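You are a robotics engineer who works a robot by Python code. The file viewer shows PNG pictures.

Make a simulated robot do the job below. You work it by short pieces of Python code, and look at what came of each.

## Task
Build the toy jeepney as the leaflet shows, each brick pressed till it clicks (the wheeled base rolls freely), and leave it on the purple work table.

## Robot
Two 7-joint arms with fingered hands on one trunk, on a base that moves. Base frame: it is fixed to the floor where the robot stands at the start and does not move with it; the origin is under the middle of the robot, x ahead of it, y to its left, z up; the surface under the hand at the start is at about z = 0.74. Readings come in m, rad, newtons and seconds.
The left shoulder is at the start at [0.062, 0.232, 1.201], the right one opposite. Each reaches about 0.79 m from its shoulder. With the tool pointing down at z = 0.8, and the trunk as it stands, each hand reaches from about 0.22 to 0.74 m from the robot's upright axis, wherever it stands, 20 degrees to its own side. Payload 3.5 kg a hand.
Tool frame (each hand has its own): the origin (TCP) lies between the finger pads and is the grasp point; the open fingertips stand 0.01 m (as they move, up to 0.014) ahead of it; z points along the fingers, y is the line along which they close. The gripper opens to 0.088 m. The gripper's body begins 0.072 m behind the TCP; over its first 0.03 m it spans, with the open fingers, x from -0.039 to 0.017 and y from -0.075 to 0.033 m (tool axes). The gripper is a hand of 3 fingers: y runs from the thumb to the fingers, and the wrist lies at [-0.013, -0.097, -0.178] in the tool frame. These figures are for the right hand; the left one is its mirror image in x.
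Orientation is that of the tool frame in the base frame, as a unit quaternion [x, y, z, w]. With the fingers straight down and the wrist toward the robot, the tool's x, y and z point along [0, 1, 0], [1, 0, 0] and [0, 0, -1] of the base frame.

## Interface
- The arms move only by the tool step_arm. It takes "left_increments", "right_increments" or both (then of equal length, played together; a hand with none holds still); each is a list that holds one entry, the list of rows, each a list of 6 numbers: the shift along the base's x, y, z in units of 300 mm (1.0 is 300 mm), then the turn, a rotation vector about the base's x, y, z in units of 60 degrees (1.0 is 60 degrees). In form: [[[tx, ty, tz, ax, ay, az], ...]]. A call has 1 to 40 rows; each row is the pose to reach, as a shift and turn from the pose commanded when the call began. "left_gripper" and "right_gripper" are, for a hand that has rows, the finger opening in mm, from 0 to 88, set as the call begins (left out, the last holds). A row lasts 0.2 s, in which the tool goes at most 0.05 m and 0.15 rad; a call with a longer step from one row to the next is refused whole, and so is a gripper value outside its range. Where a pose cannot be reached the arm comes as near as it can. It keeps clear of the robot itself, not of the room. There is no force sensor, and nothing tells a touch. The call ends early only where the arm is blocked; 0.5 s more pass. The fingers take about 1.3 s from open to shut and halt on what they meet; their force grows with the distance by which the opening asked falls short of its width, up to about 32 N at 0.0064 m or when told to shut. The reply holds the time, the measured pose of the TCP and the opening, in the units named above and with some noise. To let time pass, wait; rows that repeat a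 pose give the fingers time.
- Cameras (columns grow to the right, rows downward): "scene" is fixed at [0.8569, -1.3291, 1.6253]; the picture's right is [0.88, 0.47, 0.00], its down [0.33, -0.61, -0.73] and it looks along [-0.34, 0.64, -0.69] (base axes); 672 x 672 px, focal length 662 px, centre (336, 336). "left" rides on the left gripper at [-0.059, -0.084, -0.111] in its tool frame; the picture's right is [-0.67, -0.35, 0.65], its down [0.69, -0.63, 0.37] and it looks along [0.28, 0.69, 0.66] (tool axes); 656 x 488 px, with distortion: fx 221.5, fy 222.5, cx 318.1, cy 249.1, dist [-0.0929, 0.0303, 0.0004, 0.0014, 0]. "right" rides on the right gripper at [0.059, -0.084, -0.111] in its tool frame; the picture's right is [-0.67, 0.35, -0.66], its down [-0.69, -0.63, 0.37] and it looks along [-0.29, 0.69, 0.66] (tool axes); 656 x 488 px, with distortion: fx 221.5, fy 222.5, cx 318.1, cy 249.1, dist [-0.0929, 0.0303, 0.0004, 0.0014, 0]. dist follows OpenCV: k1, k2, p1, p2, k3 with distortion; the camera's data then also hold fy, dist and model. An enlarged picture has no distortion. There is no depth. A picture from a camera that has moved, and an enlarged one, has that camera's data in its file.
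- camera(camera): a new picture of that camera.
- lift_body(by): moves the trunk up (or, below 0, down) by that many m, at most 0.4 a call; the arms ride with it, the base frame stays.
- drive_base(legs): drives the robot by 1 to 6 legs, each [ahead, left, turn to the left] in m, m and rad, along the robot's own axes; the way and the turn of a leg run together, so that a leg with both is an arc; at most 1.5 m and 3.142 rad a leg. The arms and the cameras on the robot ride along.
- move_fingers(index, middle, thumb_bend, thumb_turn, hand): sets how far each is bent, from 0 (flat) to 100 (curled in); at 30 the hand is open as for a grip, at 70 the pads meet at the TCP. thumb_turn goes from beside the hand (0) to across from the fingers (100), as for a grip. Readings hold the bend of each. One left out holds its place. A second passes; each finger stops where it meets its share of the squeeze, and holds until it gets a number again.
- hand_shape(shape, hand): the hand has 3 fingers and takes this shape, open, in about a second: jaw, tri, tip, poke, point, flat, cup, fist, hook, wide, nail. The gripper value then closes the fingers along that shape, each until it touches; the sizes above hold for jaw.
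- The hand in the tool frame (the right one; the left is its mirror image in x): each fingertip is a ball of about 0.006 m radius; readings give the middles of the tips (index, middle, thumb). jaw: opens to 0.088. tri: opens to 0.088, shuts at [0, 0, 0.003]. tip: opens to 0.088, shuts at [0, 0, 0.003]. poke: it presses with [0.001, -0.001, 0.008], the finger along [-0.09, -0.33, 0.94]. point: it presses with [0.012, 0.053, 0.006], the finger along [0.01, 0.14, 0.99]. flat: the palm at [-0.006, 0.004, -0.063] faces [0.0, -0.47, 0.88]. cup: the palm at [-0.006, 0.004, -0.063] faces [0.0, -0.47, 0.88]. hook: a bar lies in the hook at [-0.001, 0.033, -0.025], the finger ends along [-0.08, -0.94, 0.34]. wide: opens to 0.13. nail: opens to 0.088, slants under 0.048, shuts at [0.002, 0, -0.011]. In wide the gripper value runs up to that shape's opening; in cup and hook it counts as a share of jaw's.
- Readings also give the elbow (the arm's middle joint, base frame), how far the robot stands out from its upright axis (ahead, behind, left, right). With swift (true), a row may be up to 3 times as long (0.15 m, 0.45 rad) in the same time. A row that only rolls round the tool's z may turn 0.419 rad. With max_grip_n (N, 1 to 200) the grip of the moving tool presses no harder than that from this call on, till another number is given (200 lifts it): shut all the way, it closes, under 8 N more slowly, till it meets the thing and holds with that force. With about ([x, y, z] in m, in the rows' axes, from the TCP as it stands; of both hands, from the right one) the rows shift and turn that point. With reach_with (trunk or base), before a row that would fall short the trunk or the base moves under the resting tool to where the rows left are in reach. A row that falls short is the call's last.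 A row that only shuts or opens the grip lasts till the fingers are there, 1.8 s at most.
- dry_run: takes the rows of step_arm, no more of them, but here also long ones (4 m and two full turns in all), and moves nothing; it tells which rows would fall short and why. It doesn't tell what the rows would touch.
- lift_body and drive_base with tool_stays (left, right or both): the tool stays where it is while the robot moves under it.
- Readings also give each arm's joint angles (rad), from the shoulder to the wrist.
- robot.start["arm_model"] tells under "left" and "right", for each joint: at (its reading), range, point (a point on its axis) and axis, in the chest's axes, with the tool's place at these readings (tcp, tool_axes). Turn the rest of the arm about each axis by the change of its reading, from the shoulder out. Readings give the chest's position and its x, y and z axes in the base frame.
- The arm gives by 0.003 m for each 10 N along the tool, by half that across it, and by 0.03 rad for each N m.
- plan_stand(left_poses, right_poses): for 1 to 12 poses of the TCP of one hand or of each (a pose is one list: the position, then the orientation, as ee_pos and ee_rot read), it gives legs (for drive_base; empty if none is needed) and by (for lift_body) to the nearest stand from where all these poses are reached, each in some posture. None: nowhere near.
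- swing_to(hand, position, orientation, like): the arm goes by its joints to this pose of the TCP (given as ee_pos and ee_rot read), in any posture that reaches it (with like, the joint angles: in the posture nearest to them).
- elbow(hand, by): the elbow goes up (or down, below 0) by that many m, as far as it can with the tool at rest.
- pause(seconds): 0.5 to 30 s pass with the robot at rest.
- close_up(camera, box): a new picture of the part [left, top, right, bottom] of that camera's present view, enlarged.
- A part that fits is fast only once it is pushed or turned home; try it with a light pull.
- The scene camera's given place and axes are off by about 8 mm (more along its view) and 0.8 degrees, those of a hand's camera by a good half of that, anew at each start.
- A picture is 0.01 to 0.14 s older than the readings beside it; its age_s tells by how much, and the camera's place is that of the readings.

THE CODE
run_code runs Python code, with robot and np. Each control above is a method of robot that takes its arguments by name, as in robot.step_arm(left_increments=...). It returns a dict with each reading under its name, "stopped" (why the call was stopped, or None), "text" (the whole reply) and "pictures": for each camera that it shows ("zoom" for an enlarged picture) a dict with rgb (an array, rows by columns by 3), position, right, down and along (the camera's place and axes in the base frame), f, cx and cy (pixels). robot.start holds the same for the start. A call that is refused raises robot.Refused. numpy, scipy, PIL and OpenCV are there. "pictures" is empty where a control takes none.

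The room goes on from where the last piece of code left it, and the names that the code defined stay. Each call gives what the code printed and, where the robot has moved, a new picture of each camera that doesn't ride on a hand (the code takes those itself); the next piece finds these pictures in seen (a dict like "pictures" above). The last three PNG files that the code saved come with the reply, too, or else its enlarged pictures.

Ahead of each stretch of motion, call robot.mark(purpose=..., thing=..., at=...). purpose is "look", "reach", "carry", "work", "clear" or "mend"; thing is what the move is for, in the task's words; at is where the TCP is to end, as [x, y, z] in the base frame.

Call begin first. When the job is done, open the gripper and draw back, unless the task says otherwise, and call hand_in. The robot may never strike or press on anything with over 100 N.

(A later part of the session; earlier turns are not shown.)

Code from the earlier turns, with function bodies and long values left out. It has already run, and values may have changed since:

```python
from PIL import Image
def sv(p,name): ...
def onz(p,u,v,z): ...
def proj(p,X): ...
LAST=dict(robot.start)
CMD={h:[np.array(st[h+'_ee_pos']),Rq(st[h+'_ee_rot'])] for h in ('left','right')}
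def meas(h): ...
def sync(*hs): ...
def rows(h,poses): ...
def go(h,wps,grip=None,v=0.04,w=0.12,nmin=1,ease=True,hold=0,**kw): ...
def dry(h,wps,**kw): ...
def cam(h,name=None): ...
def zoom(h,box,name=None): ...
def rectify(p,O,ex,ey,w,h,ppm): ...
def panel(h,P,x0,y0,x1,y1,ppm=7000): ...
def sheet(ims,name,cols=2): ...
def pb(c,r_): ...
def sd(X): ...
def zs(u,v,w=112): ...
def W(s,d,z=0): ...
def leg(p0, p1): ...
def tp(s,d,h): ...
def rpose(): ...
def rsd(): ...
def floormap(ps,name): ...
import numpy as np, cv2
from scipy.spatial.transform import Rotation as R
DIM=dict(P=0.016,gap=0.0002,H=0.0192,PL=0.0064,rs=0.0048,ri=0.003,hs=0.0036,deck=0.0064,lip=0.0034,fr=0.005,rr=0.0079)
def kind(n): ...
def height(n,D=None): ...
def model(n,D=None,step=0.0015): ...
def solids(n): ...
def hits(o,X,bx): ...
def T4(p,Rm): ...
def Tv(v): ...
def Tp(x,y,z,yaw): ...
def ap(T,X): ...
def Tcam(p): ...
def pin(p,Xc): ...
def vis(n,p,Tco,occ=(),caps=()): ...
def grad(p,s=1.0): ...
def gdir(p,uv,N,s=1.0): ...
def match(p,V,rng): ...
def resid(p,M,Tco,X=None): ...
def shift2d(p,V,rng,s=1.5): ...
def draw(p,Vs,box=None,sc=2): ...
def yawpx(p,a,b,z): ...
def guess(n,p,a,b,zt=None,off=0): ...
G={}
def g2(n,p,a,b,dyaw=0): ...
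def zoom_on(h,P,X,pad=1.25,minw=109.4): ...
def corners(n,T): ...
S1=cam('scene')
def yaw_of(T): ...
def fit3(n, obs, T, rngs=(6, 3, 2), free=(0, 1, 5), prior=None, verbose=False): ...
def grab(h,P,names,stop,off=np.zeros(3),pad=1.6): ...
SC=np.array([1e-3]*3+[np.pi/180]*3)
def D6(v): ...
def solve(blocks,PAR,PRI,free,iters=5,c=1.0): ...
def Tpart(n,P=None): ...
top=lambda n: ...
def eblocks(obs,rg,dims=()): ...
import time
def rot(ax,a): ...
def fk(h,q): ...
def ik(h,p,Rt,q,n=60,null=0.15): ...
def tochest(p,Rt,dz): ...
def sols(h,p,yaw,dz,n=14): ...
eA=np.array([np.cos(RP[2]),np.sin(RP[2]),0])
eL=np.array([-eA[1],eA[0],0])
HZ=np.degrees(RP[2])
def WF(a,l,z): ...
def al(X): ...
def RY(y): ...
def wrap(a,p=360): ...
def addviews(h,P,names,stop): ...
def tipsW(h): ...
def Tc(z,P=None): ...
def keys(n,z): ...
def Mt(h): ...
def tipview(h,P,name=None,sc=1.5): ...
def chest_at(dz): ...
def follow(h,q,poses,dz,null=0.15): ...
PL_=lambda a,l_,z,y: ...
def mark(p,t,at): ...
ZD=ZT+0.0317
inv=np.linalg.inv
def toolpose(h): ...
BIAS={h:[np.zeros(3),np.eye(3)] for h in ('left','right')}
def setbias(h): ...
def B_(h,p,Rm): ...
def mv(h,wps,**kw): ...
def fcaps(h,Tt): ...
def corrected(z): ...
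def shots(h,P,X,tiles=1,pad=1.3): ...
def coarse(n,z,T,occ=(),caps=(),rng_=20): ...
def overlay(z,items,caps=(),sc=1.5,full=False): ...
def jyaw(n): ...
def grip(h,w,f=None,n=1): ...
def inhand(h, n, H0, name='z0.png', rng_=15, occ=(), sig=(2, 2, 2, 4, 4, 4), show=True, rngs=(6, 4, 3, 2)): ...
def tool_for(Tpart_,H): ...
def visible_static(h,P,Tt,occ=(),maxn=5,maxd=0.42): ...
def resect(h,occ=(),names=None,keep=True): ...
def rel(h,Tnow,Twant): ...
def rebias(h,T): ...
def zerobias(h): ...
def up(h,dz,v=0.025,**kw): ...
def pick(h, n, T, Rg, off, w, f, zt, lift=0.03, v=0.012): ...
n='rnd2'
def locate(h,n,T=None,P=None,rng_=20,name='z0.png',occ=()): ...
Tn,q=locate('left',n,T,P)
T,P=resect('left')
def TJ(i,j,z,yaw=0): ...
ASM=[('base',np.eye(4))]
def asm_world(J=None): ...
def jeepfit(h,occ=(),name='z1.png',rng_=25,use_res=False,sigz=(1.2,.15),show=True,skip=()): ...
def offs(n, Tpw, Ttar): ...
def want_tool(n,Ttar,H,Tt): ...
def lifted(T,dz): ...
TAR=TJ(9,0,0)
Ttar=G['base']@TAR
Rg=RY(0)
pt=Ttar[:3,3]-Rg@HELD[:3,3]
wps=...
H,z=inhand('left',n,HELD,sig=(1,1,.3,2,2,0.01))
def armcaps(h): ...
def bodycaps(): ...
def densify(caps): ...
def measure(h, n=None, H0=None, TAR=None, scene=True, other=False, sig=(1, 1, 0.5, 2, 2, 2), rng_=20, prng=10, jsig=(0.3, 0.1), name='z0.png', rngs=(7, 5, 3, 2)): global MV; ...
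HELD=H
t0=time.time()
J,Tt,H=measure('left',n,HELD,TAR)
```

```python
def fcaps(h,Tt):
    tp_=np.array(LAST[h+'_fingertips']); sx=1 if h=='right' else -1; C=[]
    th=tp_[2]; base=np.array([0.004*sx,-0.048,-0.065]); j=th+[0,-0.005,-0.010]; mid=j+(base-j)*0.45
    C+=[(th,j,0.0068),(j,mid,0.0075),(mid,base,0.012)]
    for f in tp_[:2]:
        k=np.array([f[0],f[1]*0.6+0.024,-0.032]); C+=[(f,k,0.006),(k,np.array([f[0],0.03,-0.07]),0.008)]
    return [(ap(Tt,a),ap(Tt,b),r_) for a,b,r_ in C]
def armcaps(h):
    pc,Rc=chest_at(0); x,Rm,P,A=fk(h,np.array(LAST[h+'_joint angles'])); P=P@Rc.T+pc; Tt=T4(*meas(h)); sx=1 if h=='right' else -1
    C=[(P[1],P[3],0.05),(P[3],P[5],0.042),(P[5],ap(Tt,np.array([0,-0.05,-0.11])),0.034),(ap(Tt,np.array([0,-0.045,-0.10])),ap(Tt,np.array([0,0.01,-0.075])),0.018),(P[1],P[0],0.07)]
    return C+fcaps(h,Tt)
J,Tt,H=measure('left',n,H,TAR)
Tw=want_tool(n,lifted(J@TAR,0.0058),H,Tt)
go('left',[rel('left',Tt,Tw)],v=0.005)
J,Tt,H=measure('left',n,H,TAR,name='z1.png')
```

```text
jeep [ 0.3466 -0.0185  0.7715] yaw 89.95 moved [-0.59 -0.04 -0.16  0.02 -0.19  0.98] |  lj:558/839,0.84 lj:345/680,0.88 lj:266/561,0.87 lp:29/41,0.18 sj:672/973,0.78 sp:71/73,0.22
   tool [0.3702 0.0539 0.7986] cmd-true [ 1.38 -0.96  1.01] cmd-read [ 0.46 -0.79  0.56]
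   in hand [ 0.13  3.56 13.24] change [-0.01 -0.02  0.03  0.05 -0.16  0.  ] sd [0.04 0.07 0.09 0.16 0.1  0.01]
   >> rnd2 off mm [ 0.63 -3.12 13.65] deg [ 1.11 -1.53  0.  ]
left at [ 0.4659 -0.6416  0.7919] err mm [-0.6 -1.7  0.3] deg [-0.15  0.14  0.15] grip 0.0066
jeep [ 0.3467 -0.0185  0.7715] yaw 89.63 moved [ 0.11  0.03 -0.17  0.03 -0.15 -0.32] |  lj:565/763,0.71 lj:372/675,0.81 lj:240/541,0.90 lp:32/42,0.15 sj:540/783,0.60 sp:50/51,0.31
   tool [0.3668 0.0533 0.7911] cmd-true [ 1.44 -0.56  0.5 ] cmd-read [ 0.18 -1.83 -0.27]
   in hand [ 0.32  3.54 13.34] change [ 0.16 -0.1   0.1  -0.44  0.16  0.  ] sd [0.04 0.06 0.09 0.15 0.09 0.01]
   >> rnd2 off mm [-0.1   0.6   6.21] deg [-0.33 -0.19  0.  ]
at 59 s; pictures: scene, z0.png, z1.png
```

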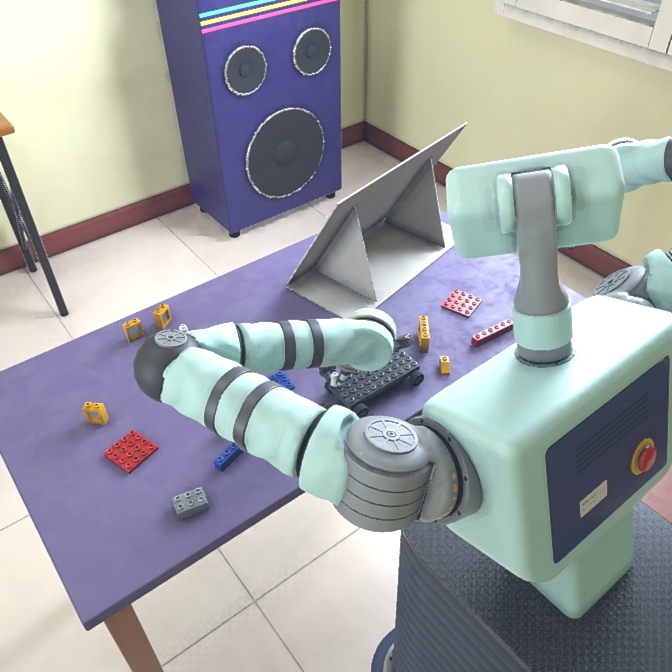

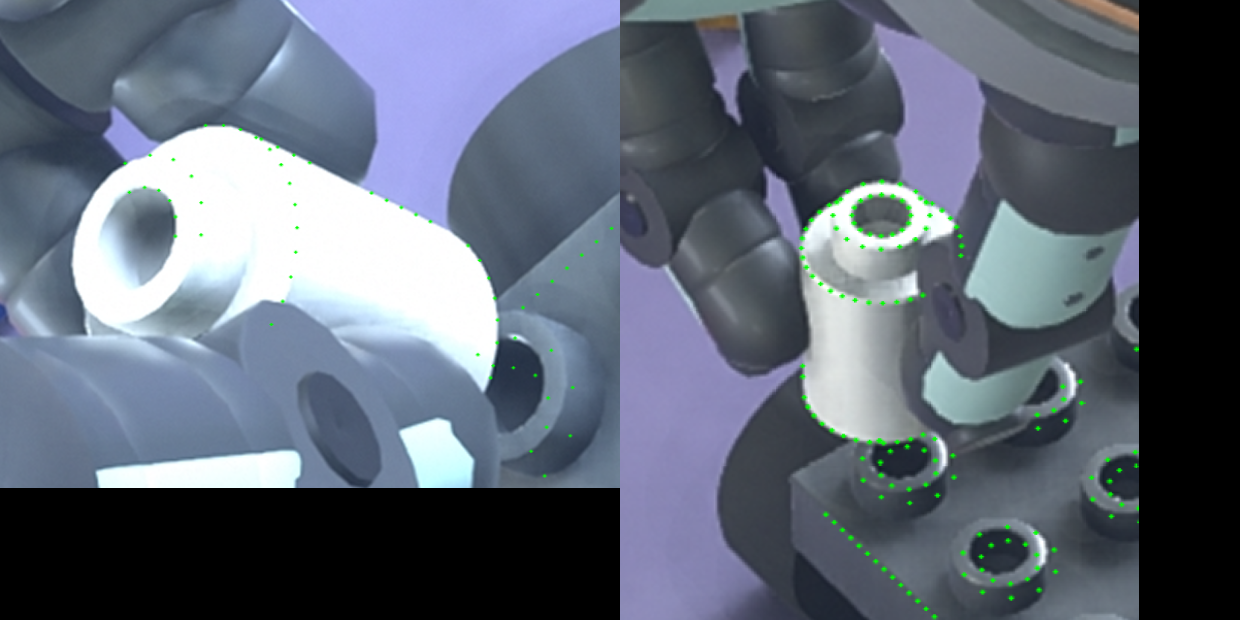

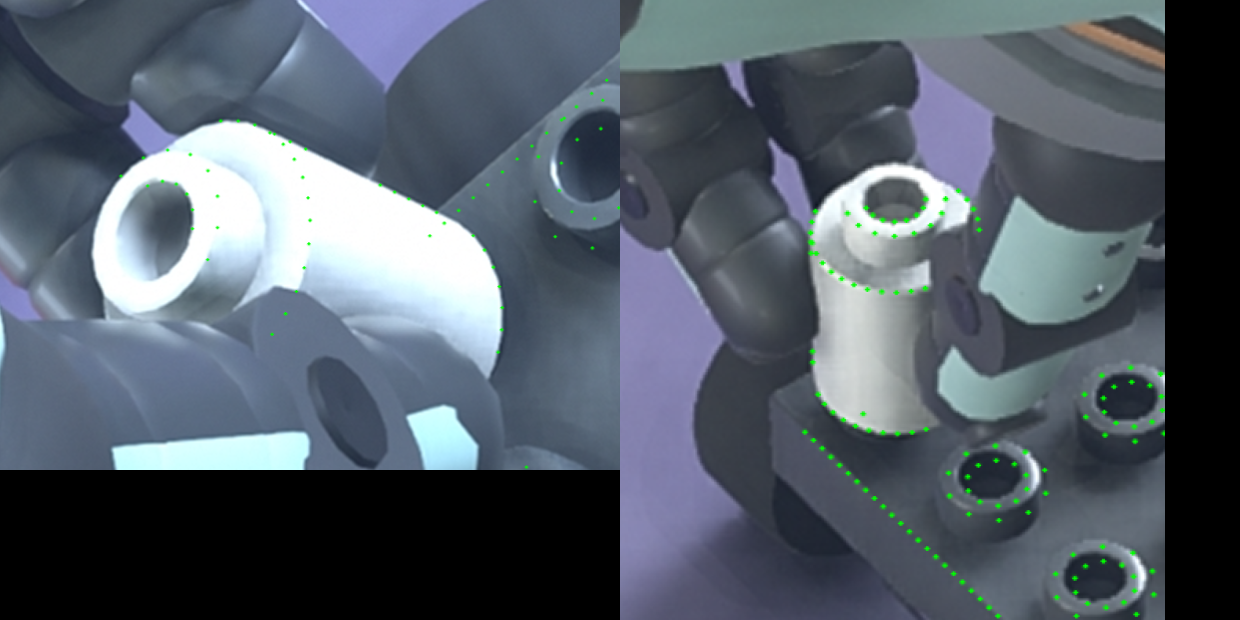

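```python
import inspect
MSRC=r'''
def measure(h,n=None,H0=None,TAR=None,scene=True,other=False,sig=(1,1,.5,2,2,2),rng_=20,prng=10,jsig=(.3,.1),name='z0.png',rngs=(7,5,3,2),yaws=(0,)):
    # joint fit of the jeep, the hand's true pose and one part (given in the tool frame), from the hand's and the scene camera
    global MV,MQ
    Tt0,P=toolpose(h); J0=G['base']; views=[]; ztop=max(T[2,3]+height(m) for m,T in ASM)+0.004
    if n and kind(n)[2]=='rnd': sig=tuple(sig[:5])+(0.01,)
    def addcam(c,P,caps,tiles):
        q=corrected(P); Ti=inv(Tc(P))
        boxes=[('j',ap(J0,np.array([[x,y,z] for x in xs for y in (-.032,.032) for z in (0,ztop)]))) for xs in tiles]
        if n: boxes.append(('p',corners(n,Tt0@H0)))
        for role,C in boxes:
            if ap(Ti,C)[:,2].min()<0.02: continue
            Xc=ap(Ti,C.mean(0))
            if np.hypot(Xc[0],Xc[1])/Xc[2]>1.9: continue
            c_=proj(q,C.mean(0))[0]
            if not(0<c_[0]<P['rgb'].shape[1] and 0<c_[1]<P['rgb'].shape[0]): continue
            z=zoom_on(c,q,C,1.1 if role=='j' else 1.4); views.append(dict(z=z,role=role,cam=c,T=Tc(z),caps=densify(caps)))
    hc=lambda h_,Tt:fcaps(h_,Tt)+[(ap(Tt,np.array([0,-0.045,-0.065])),ap(Tt,np.array([0,-0.09,-0.17])),0.022)]
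    oh='left' if h=='right' else 'right'
    addcam(h,P,hc(h,Tt0)+armcaps(oh),((-.08,-.02),(-.03,.03),(.02,.08)))
    if scene: addcam('scene',dict(S1,cam='scene'),armcaps('left')+armcaps('right')+bodycaps(),((-.08,.08),))
    if other: To,Po=toolpose(oh); addcam(oh,Po,hc(oh,To)+armcaps(h),((-.08,0),(0,.08)))
    Q={k:np.zeros(6) for k in 'jhpos'}
    PR={'j':(np.zeros(6),np.array([20,20,jsig[0],jsig[1],jsig[1],5])),'h':(np.zeros(6),np.array([1.2,1.2,1.2,.15,.15,.15])),'o':(np.zeros(6),np.array([1.2,1.2,1.2,.15,.15,.15])),'p':(np.zeros(6),np.array(sig,float)),'s':(np.zeros(6),np.array([.3,.3,.3,.005,.005,.005]))}
    def dW(T,v): v=v*SC; return T4(T[:3,3]+v[:3],cv2.Rodrigues(v[3:])[0]@T[:3,:3])
    Jx=lambda Q:dW(J0,Q['j']); Mi=inv(Mt(h)); Tcam0=Tt0@Mt(h); Tx=lambda Q:dW(Tcam0,Q['h'])@Mi
    def Hx(Q):
        c0=np.array([0,0,height(n)/2]); v=Q['p']*SC; Rm=cv2.Rodrigues(v[3:])[0]@H0[:3,:3]; return T4(ap(H0,c0)+v[:3]-Rm@c0,Rm)
    ck=lambda v:'h' if v['cam']==h else ('s' if v['cam']=='scene' else 'o')
    Cx=lambda v,Q:dW(v['T'],Q[ck(v)])
    Ox=lambda v,Q:inv(Cx(v,Q))@(Jx(Q) if v['role']=='j' else Tx(Q)@Hx(Q))
    def visv(v):
        Ti=inv(Cx(v,Q)); cp=[(ap(Ti,a),ap(Ti,b),r_) for a,b,r_ in v['caps']]; it=[(m,Ti@Jx(Q)@T) for m,T in ASM]
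        if v['role']=='p': return vis(n,v['z'],Ox(v,Q),it,cp)
        oc=[(n,Ti@Tx(Q)@Hx(Q))] if n else []; out=[]
        for (m,T),(_,Tl) in zip(it,ASM):
            V=vis(m,v['z'],T,[x for x in it if x[0]!=m]+oc,cp); V['X']=ap(Tl,V['X']); out.append(V)
        return {k:np.concatenate([V[k] for V in out]) for k in out[0]}
    def kk(v): return [ck(v)]+(['j'] if v['role']=='j' else (['p'] if v['cam']==h else ['p','h']))
    def qual(role):
        vs=[v for v in views if v['role']==role and v['cam']==h and v['M'] is not None]
        if not vs: return 0
        return float((abs(np.concatenate([resid(v['z'],v['M'],Ox(v,Q)) for v in vs]))<1).sum()/sum(v['M']['n'] for v in vs))
    def attempt(y0,p0=None):
        for k in Q: Q[k]=np.zeros(6)
        Q['j'][5]=y0
        if p0 is not None: Q['p']=np.array(p0,float)
        B=[]
        for c in {v['cam'] for v in views}:
            for role,rg in (('j',rng_),('p',prng)):
                vs=[(v,visv(v)) for v in views if v['cam']==c and v['role']==role]
                if not vs or not rg or (role=='p' and c!=h): continue
                v,V=max(vs,key=lambda x:len(x[1]['X']))
                if len(V['X'])<(150 if role=='j' else 20): continue
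                d,_=shift2d(v['z'],V,rg if c!='scene' else min(rg,15),1.5); X=V['X'].mean(0)[None]; t=pin(v['z'],ap(Ox(v,Q),X))[0]+d
                B.append((kk(v),(lambda Q_,v=v,X=X,t=t:(pin(v['z'],ap(Ox(v,Q_),X))[0]-t)/(1 if v['cam']==h else 2)),False))
        P2=dict(PR); P2['j']=(Q['j'].copy(),np.array([20,20,.1,.01,.01,.01])); P2['p']=(Q['p'].copy(),np.array([3,3,max(sig[2],.5),.05,.05,.05]))
        solve(B,Q,P2,list(Q),6)
        for rg in rngs:
            B=[]
            for v in views:
                V=visv(v); M=match(v['z'],V,rg if v['cam']!='scene' else max(2,rg*.7)); v['M']=None
                if M is None or len(M['X'])<(10 if v['cam']==h else 25): continue
                v['M']=M; B.append((kk(v),(lambda Q_,v=v,M=M:resid(v['z'],M,Ox(v,Q_))*M['w']/0.5),True))
            sg=solve(B,Q,PR,list(Q),5,c=max(1.5,rg/2))
        return qual('j'),sg
    best=None
    for y0 in tuple(yaws)+(0.8,-0.8,1.8,-1.8):
        ql,sg=attempt(y0)
        if best is None or ql>best[0]: best=(ql,sg,{k:v.copy() for k,v in Q.items()},[v['M'] for v in views])
        if ql>QOK: break
    ql,sg=best[:2]; Q.update(best[2])
    for v,M in zip(views,best[3]): v['M']=M
    MQ=(ql,qual('p') if n else 1)
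    J,Tt=Jx(Q),Tx(Q); s=''
    for v in views:
        if v['M'] is not None: r_=resid(v['z'],v['M'],Ox(v,Q)); s+=f" {v['cam'][0]}{v['role']}:{len(r_)}/{v['M']['n']},{np.median(abs(r_)):.2f}"
    f=lambda v:np.round([v[:3]@eA,v[:3]@eL,v[2],v[3:]@eA,v[3:]@eL,v[5]],2)
    print('jeep',al(J[:3,3]).round(4),'yaw',round(wrap(np.degrees(yaw_of(J))-HZ),2),'moved',f(Q['j']),'q',np.round(MQ,2),'|',s)
    print('   tool',al(Tt[:3,3]).round(4),'cmd-true',f(np.r_[(CMD[h][0]-Tt[:3,3])*1e3,0,0,0])[:3],'cmd-read',f(np.r_[(CMD[h][0]-meas(h)[0])*1e3,0,0,0])[:3])
    H=None
    if ql>0.5: G['base']=Tp(J[0,3],J[1,3],ZD,yaw_of(J))
    if n:
        H=Hx(Q); print('   in hand',(H[:3,3]*1e3).round(2),'change',Q['p'].round(2),'sd',sg['p'].round(2))
        if TAR is not None: offs(n,Tt@H,J@TAR)
    ims=[]
    for v in views:
        if v['role']=='p' or not n:
            V=visv(v); Vs=[V]
            if v['role']=='p': Vs.append(visv(dict(v,role='j')))
            U=V['uv']; box=np.r_[U.min(0)-60,U.max(0)+60] if len(U)>3 else [0,0,700,700]
            im=draw(v['z'],Vs,box=box,sc=2); ims.append(cv2.resize(im,None,fx=520/max(im.shape),fy=520/max(im.shape),interpolation=cv2.INTER_AREA))
    if ims: sheet(ims,name,min(2,len(ims)) if len(ims)!=3 else 3)
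    MV=views
    return J,Tt,H
'''
QOK=0.68
exec(MSRC)
G['base']=Tp(*WF(0.3472,-0.0185,ZD),np.radians(HZ+88.97))
J,Tt,H=measure('left',n,H,TAR); print(LAST['left_fingertips'])
```

```text
jeep [ 0.3471 -0.0184  0.7716] yaw 88.96 moved [-0.1   0.1  -0.08 -0.01  0.05 -0.01] q [0.87 0.76] |  lj:746/771,0.33 lj:665/678,0.40 lj:517/542,0.39 lp:54/67,0.24 sj:716/778,0.22 sp:50/50,0.31
   tool [0.3663 0.0534 0.7917] cmd-true [ 1.96 -0.65 -0.11] cmd-read [ 0.18 -1.83 -0.27]
   in hand [ 0.42  3.71 13.66] change [ 0.13  0.21  0.31  0.22 -0.12 -0.  ] sd [0.03 0.06 0.07 0.13 0.09 0.01]
   >> rnd2 off mm [0.29 2.15 6.57] deg [-0.66 -0.24  0.  ]
[[-0.0051, 0.0121, 0.0031], [0.0091, 0.0093, 0.0033], [-0.0015, -0.0089, 0.0031]]
at 59 s; pictures: z0.png
```

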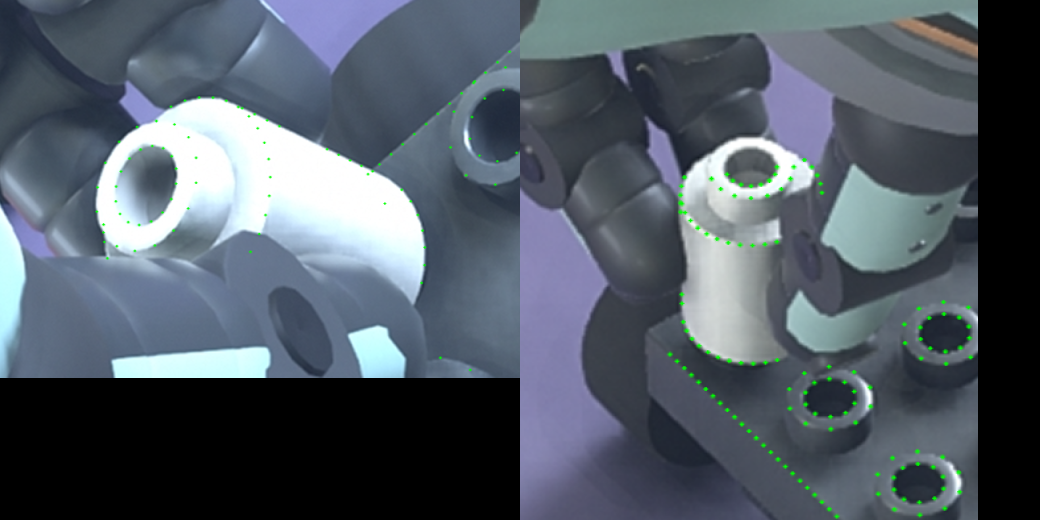

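```python
mark('work','round white brick',(want_tool(n,J@TAR,H,Tt))[:3,3])
w1=rel('left',Tt,want_tool(n,lifted(J@TAR,0.0055),H,Tt)); w2=rel('left',Tt,want_tool(n,lifted(J@TAR,0.0008),H,Tt))
go('left',[w1,w2],v=0.002,ease=False)
J,Tt,H=measure('left',n,H,TAR,sig=(1,1,1,2,2,2),jsig=(.5,.5)); print(LAST['left_fingertips'])
```

```text
left at [ 0.4663 -0.6392  0.7875] err mm [ 1.8 -0.5  1.6] deg [0.15 0.45 0.24] grip 0.0075
jeep [ 0.3471 -0.0189  0.7715] yaw 89.09 moved [-0.02 -0.54 -0.25 -0.03  0.11  0.13] q [0.87 0.81] |  lj:845/876,0.31 lj:658/670,0.38 lj:517/539,0.41 lp:60/74,0.22 sj:703/769,0.24 sp:37/40,0.30
   tool [0.3684 0.0525 0.7859] cmd-true [ 2.15 -0.09  0.01] cmd-read [ 1.89  0.26 -1.6 ]
   in hand [ 0.67  3.75 13.19] change [ 0.35  0.09 -0.47  0.33 -0.64 -0.  ] sd [0.04 0.06 0.08 0.12 0.09 0.01]
   >> rnd2 off mm [ 0.14 -0.09  1.39] deg [-0.07  0.76  0.  ]
[[-0.0051, 0.0121, 0.0031], [0.0091, 0.0093, 0.0033], [-0.0001, -0.009, 0.0017]]
at 61 s; pictures: scene, z0.png
```

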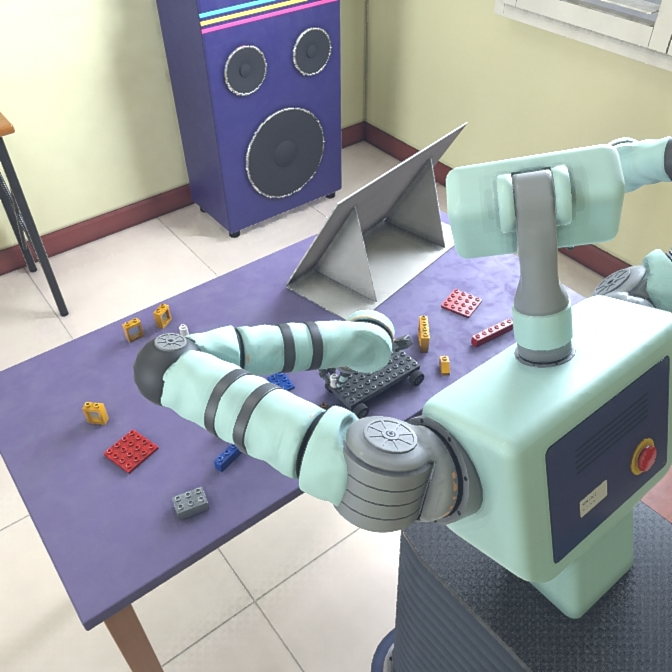

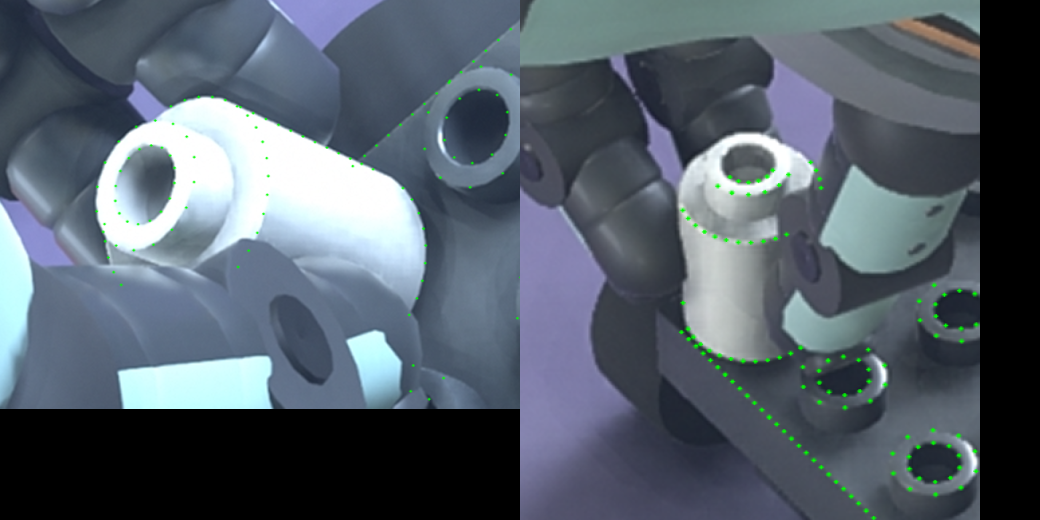

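```python
up('left',-0.003,v=0.0015,ease=False)
J,Tt,H=measure('left',n,H,TAR,sig=(1,1,2,2,2,2),jsig=(1,1.5)); print(LAST['left_fingertips'])
```

```text
left at [ 0.4666 -0.6378  0.7868] err mm [2.1 0.9 3.9] deg [0.21 0.36 0.08] grip 0.0076
jeep [ 0.3469 -0.0197  0.7715] yaw 89.1 moved [-0.17 -0.76 -0.19 -0.01  0.14  0.01] q [0.87 0.72] |  lj:799/831,0.32 lj:662/678,0.36 lj:508/528,0.40 lp:53/69,0.29 sj:700/762,0.23 sp:26/30,0.32
   tool [0.3683 0.0517 0.7857] cmd-true [ 2.22  0.71 -2.82] cmd-read [ 1.61  1.67 -3.9 ]
   in hand [ 0.65  3.55 12.95] change [-0.06 -0.15 -0.24  0.29  0.26 -0.  ] sd [0.04 0.07 0.08 0.13 0.09 0.01]
   >> rnd2 off mm [ 0.08 -0.    1.38] deg [0.19 0.54 0.  ]
[[-0.0051, 0.0121, 0.0031], [0.0091, 0.0093, 0.0033], [-0.0001, -0.009, 0.0017]]
at 61 s; pictures: scene, z0.png
```

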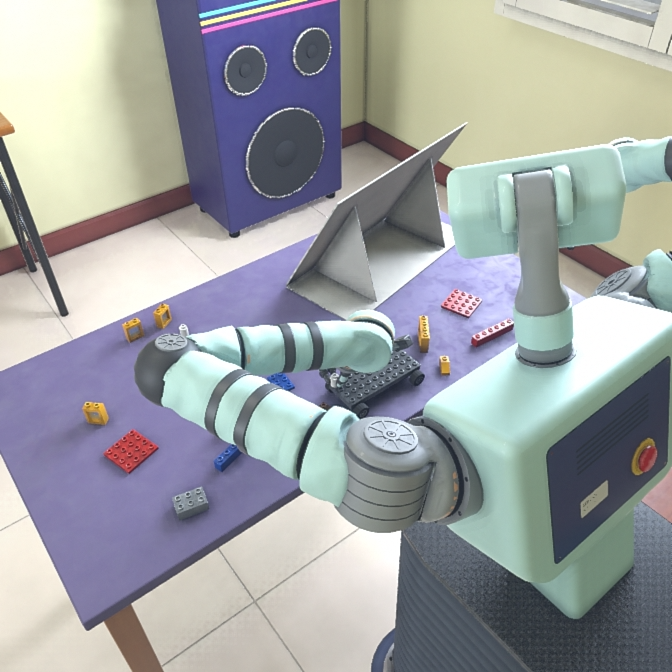

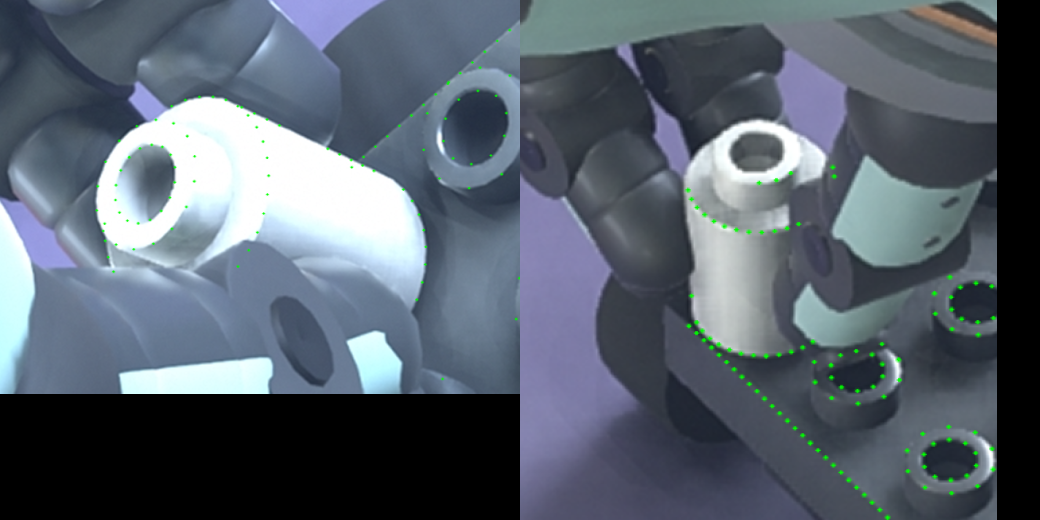

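```python
z=[v['z'] for v in MV if v['cam']=='scene' and v['role']=='p'][0]
uv=pin(z,ap(inv(Tc(z)),(J@TJ(9,0.6,0.008))[:3,3][None]))[0].astype(int)
im=z['rgb'][uv[1]-80:uv[1]+70,uv[0]-80:uv[0]+90]; im=(255*(im/255.)**0.6).astype(np.uint8)
Image.fromarray(cv2.resize(im,None,fx=6,fy=6,interpolation=cv2.INTER_CUBIC)).save('z0.png')
z=[v['z'] for v in MV if v['cam']=='left' and v['role']=='p'][0]; Image.fromarray((255*(z['rgb']/255.)**0.7).astype(np.uint8)).save('z1.png')
```

```text
at 61 s; pictures: z0.png, z1.png
```

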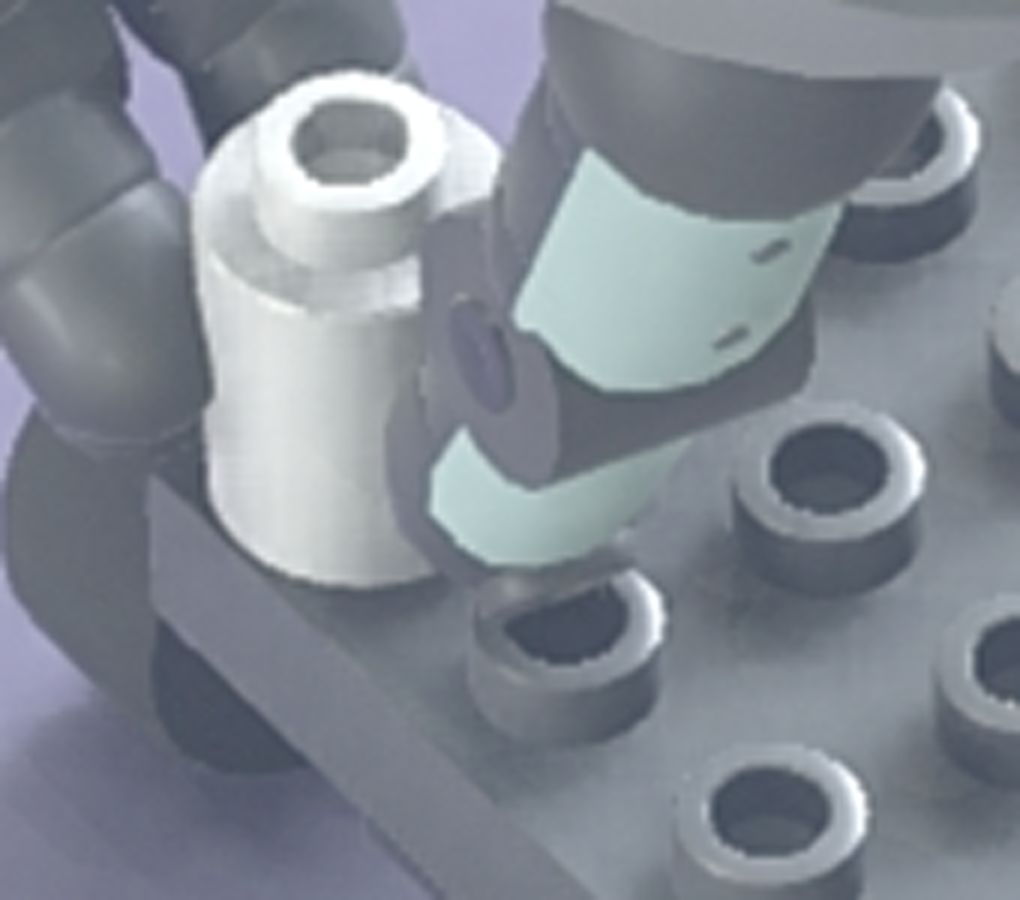

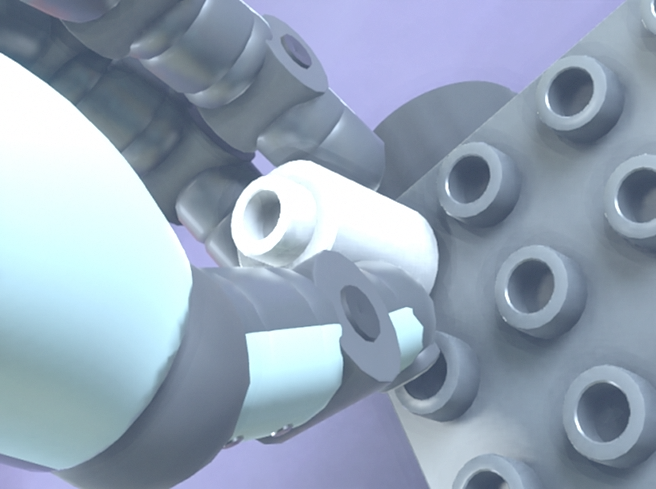

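```python
mark('mend','round white brick',Tt[:3,3]+[0,0,0.003])
up('left',0.003,v=0.003,ease=False)
up('left',0.0035,v=0.0012,ease=False,grip=22)
grip('left',0,16)
H0=H.copy(); H0[2,3]+=0.003
J,Tt,H=measure('left',n,H0,TAR,sig=(1,1,2,2,2,2),jsig=(.5,.5),prng=20)
```

```text
left at [ 0.4662 -0.6378  0.787 ] err mm [1.7 0.9 1.1] deg [ 0.18  0.2  -0.02] grip 0.0076
left at [ 0.4649 -0.6382  0.7895] err mm [0.4 0.5 0.1] deg [ 0.18  0.2  -0.02] grip 0.0209
grip 0.0088 tips [[-0.0061, 0.0102, 0.0041], [0.0097, 0.01, 0.0035], [0.0004, -0.011, 0.0021]] bend [66.0, 67.0, 66.0, 100.0] t 64.4
jeep [ 0.3468 -0.018   0.7714] yaw 89.32 moved [-0.1   1.72 -0.25  0.05  0.09  0.22] q [0.86 0.65] |  lj:811/850,0.34 lj:666/675,0.45 lj:539/557,0.39 lp:45/65,0.23 sj:751/800,0.24 sp:57/59,0.31
   tool [0.369  0.0524 0.7883] cmd-true [1.51 0.01 1.08] cmd-read [0.15 0.5  0.2 ]
   in hand [ 1.93  2.57 15.69] change [ 1.14 -0.95 -0.25  0.17  0.81  0.  ] sd [0.04 0.06 0.07 0.12 0.09 0.01]
   >> rnd2 off mm [ 0.19 -0.11  1.16] deg [ 0.58 -0.28  0.  ]
at 65 s; pictures: scene, z0.png
```

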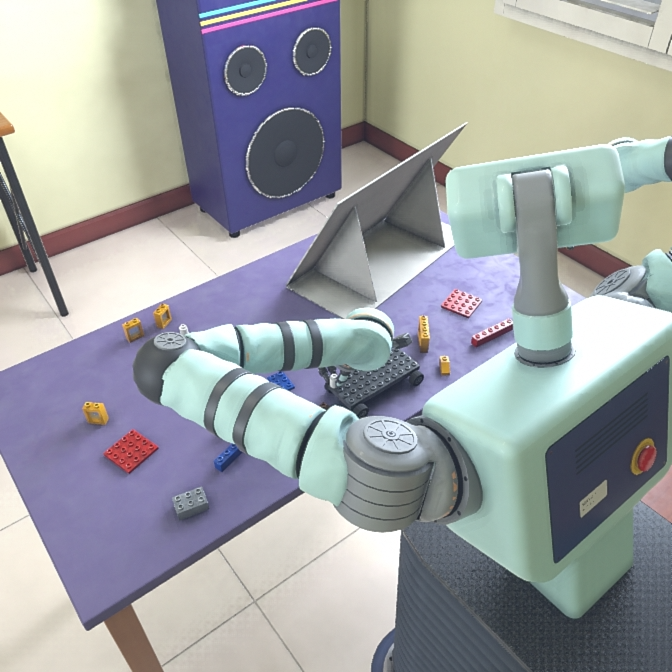

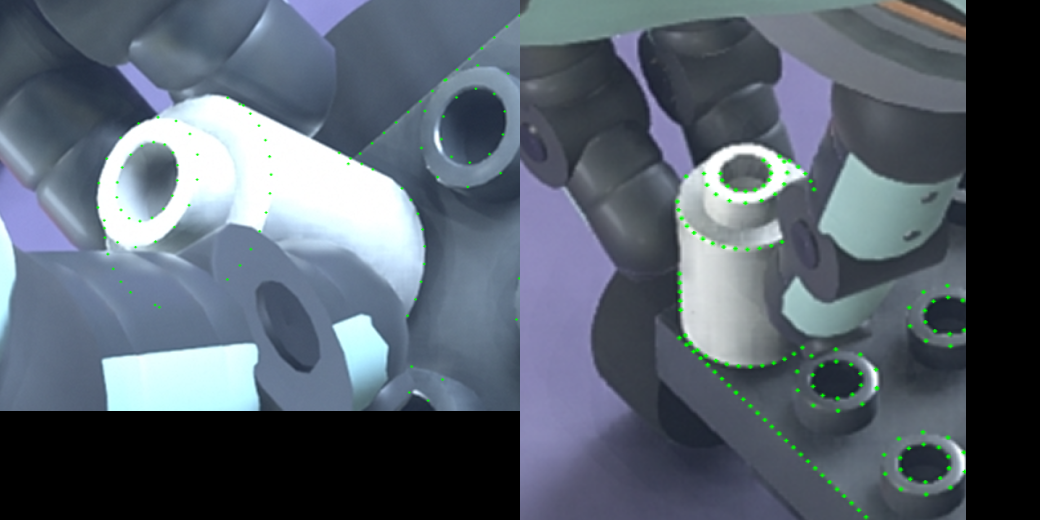

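```python
mark('work','round white brick',Tt[:3,3]-[0,0,0.0012])
up('left',-0.0045,v=0.0015,ease=False)
J,Tt,H=measure('left',n,H,TAR,sig=(1,1,2,2,2,2),jsig=(1,1.5)); print(LAST['left_fingertips'])
```

```text
left at [ 0.4639 -0.6382  0.7869] err mm [-0.6  0.5  2. ] deg [ 0.12  0.3  -0.02] grip 0.0063
jeep [ 0.3469 -0.0175  0.7713] yaw 89.33 moved [ 0.07  0.45 -0.43 -0.05  0.13  0.01] q [0.87 0.74] |  lj:795/824,0.34 lj:660/673,0.38 lj:527/548,0.37 lp:47/62,0.22 sj:731/788,0.23 sp:57/58,0.25
   tool [0.3693 0.0517 0.7868] cmd-true [ 1.24  0.74 -1.86] cmd-read [-0.71  0.23 -2.  ]
   in hand [ 3.08  2.42 15.2 ] change [ 1.09 -0.27 -0.48 -0.72  0.41  0.  ] sd [0.04 0.06 0.07 0.12 0.08 0.01]
   >> rnd2 off mm [ 0.13 -0.19  0.37] deg [-0.27 -0.68  0.  ]
[[-0.0032, 0.0102, 0.0038], [0.0097, 0.01, 0.0035], [0.0013, -0.0095, 0.0025]]
at 66 s; pictures: scene, z0.png
```

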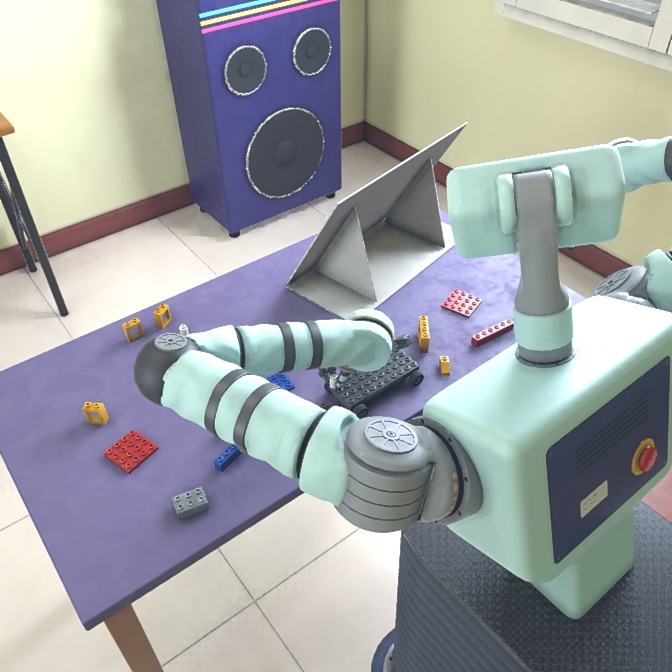

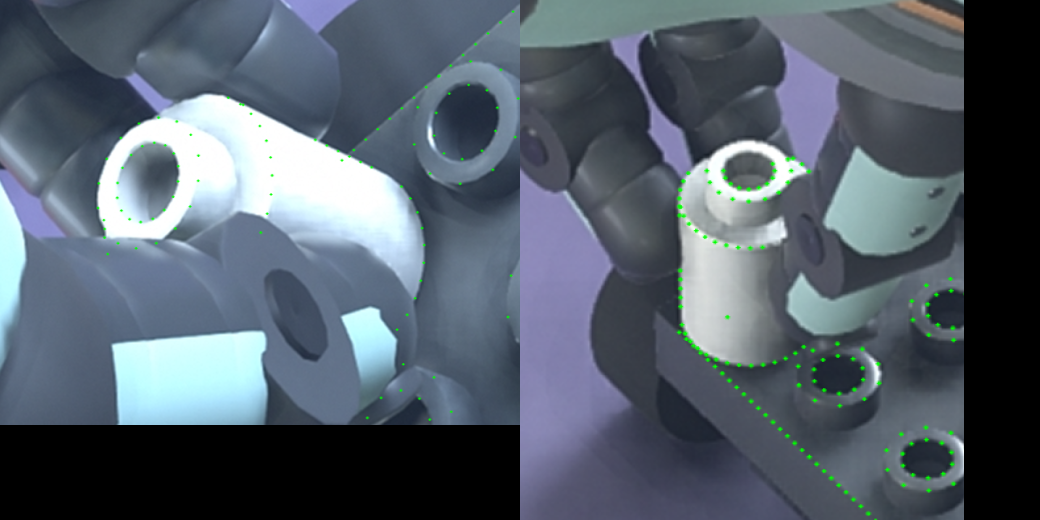

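```python
up('left',-0.0015,v=0.0015,ease=False)
J,Tt,H=measure('left',n,H,TAR,sig=(1,1,2,2,2,2),jsig=(1,1.5))
up('left',0.006,v=0.003,ease=False)
J,Tt,H=measure('left',n,H,TAR,sig=(1,1,2,2,2,2),jsig=(2,2),name='z1.png')
```

```text
left at [ 0.464  -0.6378  0.7867] err mm [-0.5  0.9  3.3] deg [ 0.12  0.3  -0.02] grip 0.0062
jeep [ 0.3468 -0.018   0.7713] yaw 89.34 moved [-0.03 -0.43 -0.36 -0.04  0.11  0.01] q [0.88 0.71] |  lj:788/812,0.32 lj:662/677,0.39 lj:520/538,0.40 lp:47/63,0.32 sj:720/772,0.23 sp:51/53,0.18
   tool [0.3693 0.0513 0.7867] cmd-true [ 1.25  1.16 -3.26] cmd-read [-0.78  0.64 -3.3 ]
   in hand [ 3.11  2.36 14.98] change [ 0.02 -0.06 -0.22 -0.01  0.07  0.  ] sd [0.04 0.06 0.08 0.13 0.09 0.01]
   >> rnd2 off mm [ 0.16 -0.19  0.39] deg [-0.33 -0.75  0.  ]
left at [ 0.4641 -0.6381  0.7901] err mm [-0.4  0.6  0.7] deg [0.02 0.23 0.08] grip 0.0056
jeep [ 0.3471 -0.0167  0.7715] yaw 89.18 moved [ 0.23  1.21 -0.23  0.28  0.17 -0.16] q [0.88 0.67] |  lj:774/799,0.33 lj:663/678,0.38 lj:532/547,0.40 lp:42/60,0.23 sj:747/813,0.22 sp:68/69,0.24
   tool [0.3697 0.0523 0.7881] cmd-true [0.79 0.12 1.3 ] cmd-read [-0.57  0.4  -0.7 ]
   in hand [ 3.18  2.41 15.82] change [ 0.03  0.06  0.84  0.09  0.24 -0.  ] sd [0.04 0.06 0.08 0.12 0.09 0.01]
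   >> rnd2 off mm [ 0.11 -0.19  0.48] deg [ 0.01 -0.66  0.  ]
at 67 s; pictures: scene, z0.png, z1.png
```

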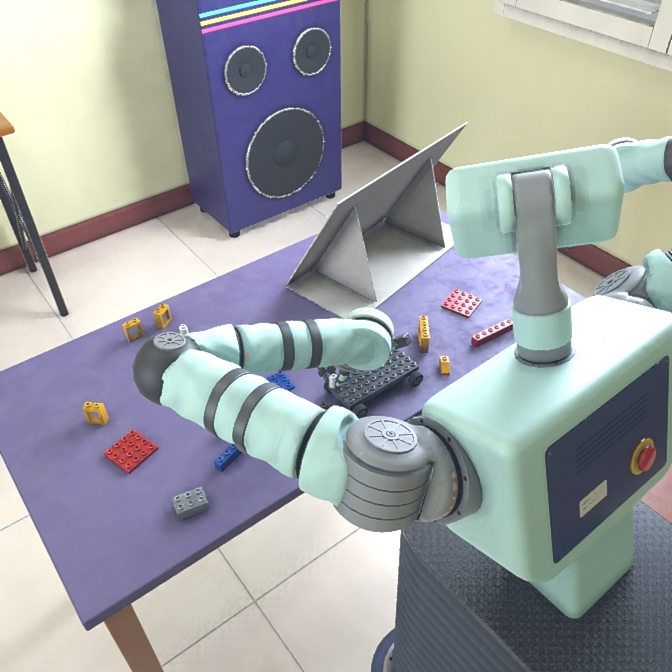

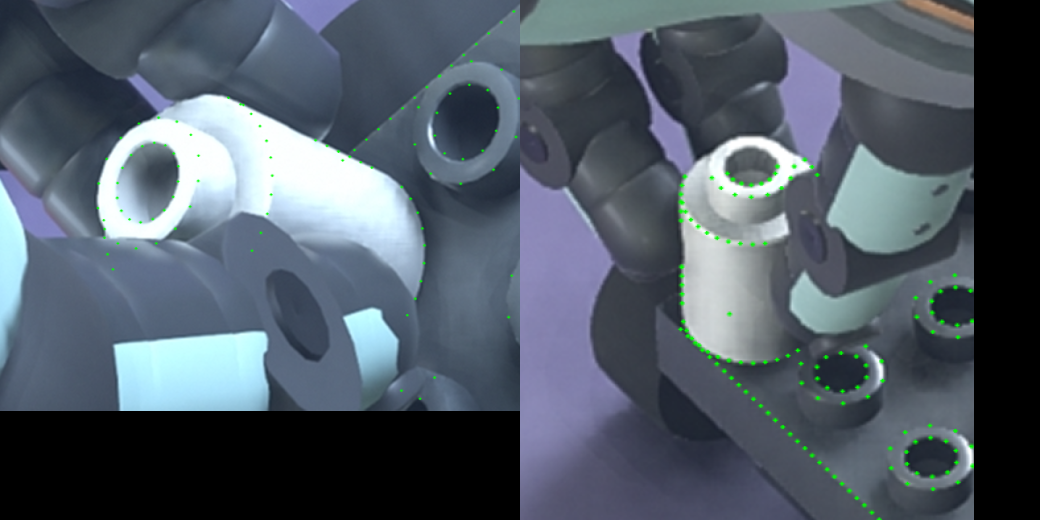

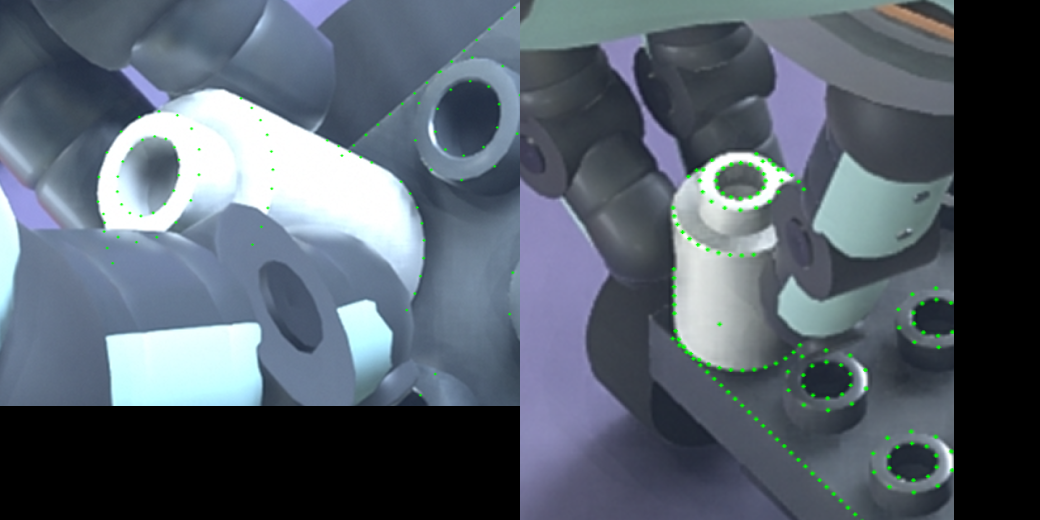

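```python
up('left',0.002,v=0.003,ease=False)
J,Tt,H=measure('left',n,H,TAR,sig=(1,1,2,2,2,2),jsig=(2,3),name='z1.png')
```

```text
left at [ 0.4642 -0.6391  0.7916] err mm [-0.3 -0.4  0.2] deg [0.02 0.23 0.08] grip 0.0056
jeep [ 0.3469 -0.0171  0.7724] yaw 89.47 moved [-0.13 -0.31  0.69  1.22  0.11  0.29] q [0.88 0.75] |  lj:729/755,0.32 lj:656/666,0.38 lj:512/537,0.38 lp:47/60,0.30 sj:764/812,0.21 sp:67/70,0.22
   tool [0.3693 0.0519 0.7904] cmd-true [1.23 0.52 1.05] cmd-read [-0.08 -0.48 -0.2 ]
   in hand [ 3.34  2.33 15.93] change [ 0.06 -0.02  0.12  0.38  0.65 -0.  ] sd [0.04 0.06 0.08 0.12 0.09 0.01]
   >> rnd2 off mm [ 0.09 -0.2   0.49] deg [ 0.36 -0.39  0.  ]
at 68 s; pictures: scene, z1.png
```

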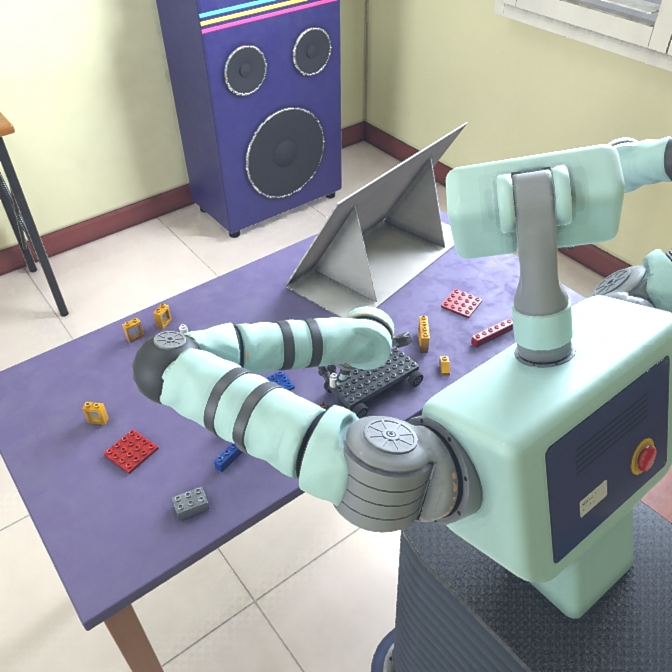

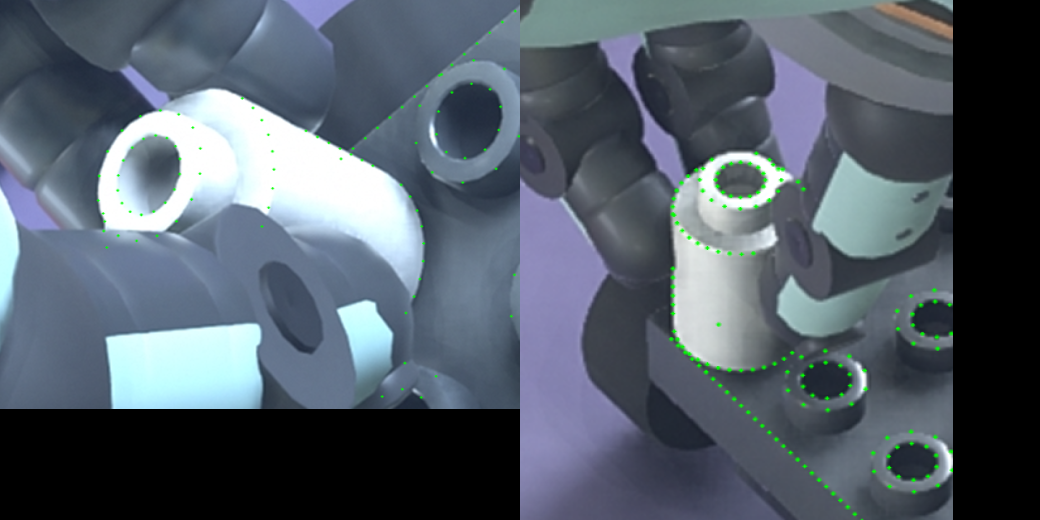

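```python
Z0=0.00025
up('left',-0.003,v=0.003,ease=False)
ASM.append(('rnd2',TJ(9,0,Z0)))
mark('clear','round white brick',Tt[:3,3]+[0,0,0.03])
grip('left',30); up('left',0.03)
BIAS['left']=[eA*0.0016+[0,0,0.0005],np.eye(3)]
n='rnd1'; c=G[n][:3,3]; Rg=RY(-20)
wps=[(WF(0.45,0.09,0.84),RY(-5)),(c+[0,0,0.085]-eA*0.04,Rg),(c+[0,0,0.044]-Rg[:,0]*0.002-Rg[:,1]*0.002,Rg)]
print(dry('left',wps))
mark('reach','round white brick',c+[0,0,0.0165])
mv('left',wps,v=0.035)
T,P=resect('left'); sv(P,'l.png')
Tn,q=locate('left',n,T,P)
```

```text
left at [ 0.4639 -0.639   0.7888] err mm [-0.6 -0.3  0.4] deg [0.02 0.23 0.08] grip 0.0056
grip 0.0285 tips [[-0.0049, 0.0211, 0.0027], [0.0085, 0.0209, 0.0031], [-0.0002, -0.0226, 0.0025]] bend [56.0, 56.0, 57.0, 100.0] t 70.0
left at [ 0.4651 -0.6398  0.8179] err mm [ 0.6 -1.1 -0.5] deg [0.02 0.23 0.14] grip 0.0287
every row is in reach
left at [ 0.1206 -0.6308  0.7837] err mm [-0.1  1.3 -0.7] deg [-0.26  0.01  0.01] grip 0.0287
   true [0.688  0.1817 0.7858] miss mm [ 0.6 -0.3  1.9] [-0.14  0.18 -0.01] elbow [0.33 0.33 0.98] q [ 1.6  0.8 -1.1  0.9  1.6 -1.1  0.4]
resect ['rnd1'] res [0.35] sd [0.29 0.28 0.22 0.08 0.09 0.12]
   true [0.6875 0.1821 0.7847] | cam-true [ 0.5 -0.5  1.1] | read-true [ 2.1 -1.3 -1. ] | cmd-true [ 1.5 -0.1 -0.3] rot [-0.09 -0.31  0.01]
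rnd1 at [0.69   0.1831 0.7399] yaw 166.36 moved mm [-0. -0.] 0.0 fit [77.    0.31  0.9 ]
at 74 s; pictures: scene, l.png, z0.png
```

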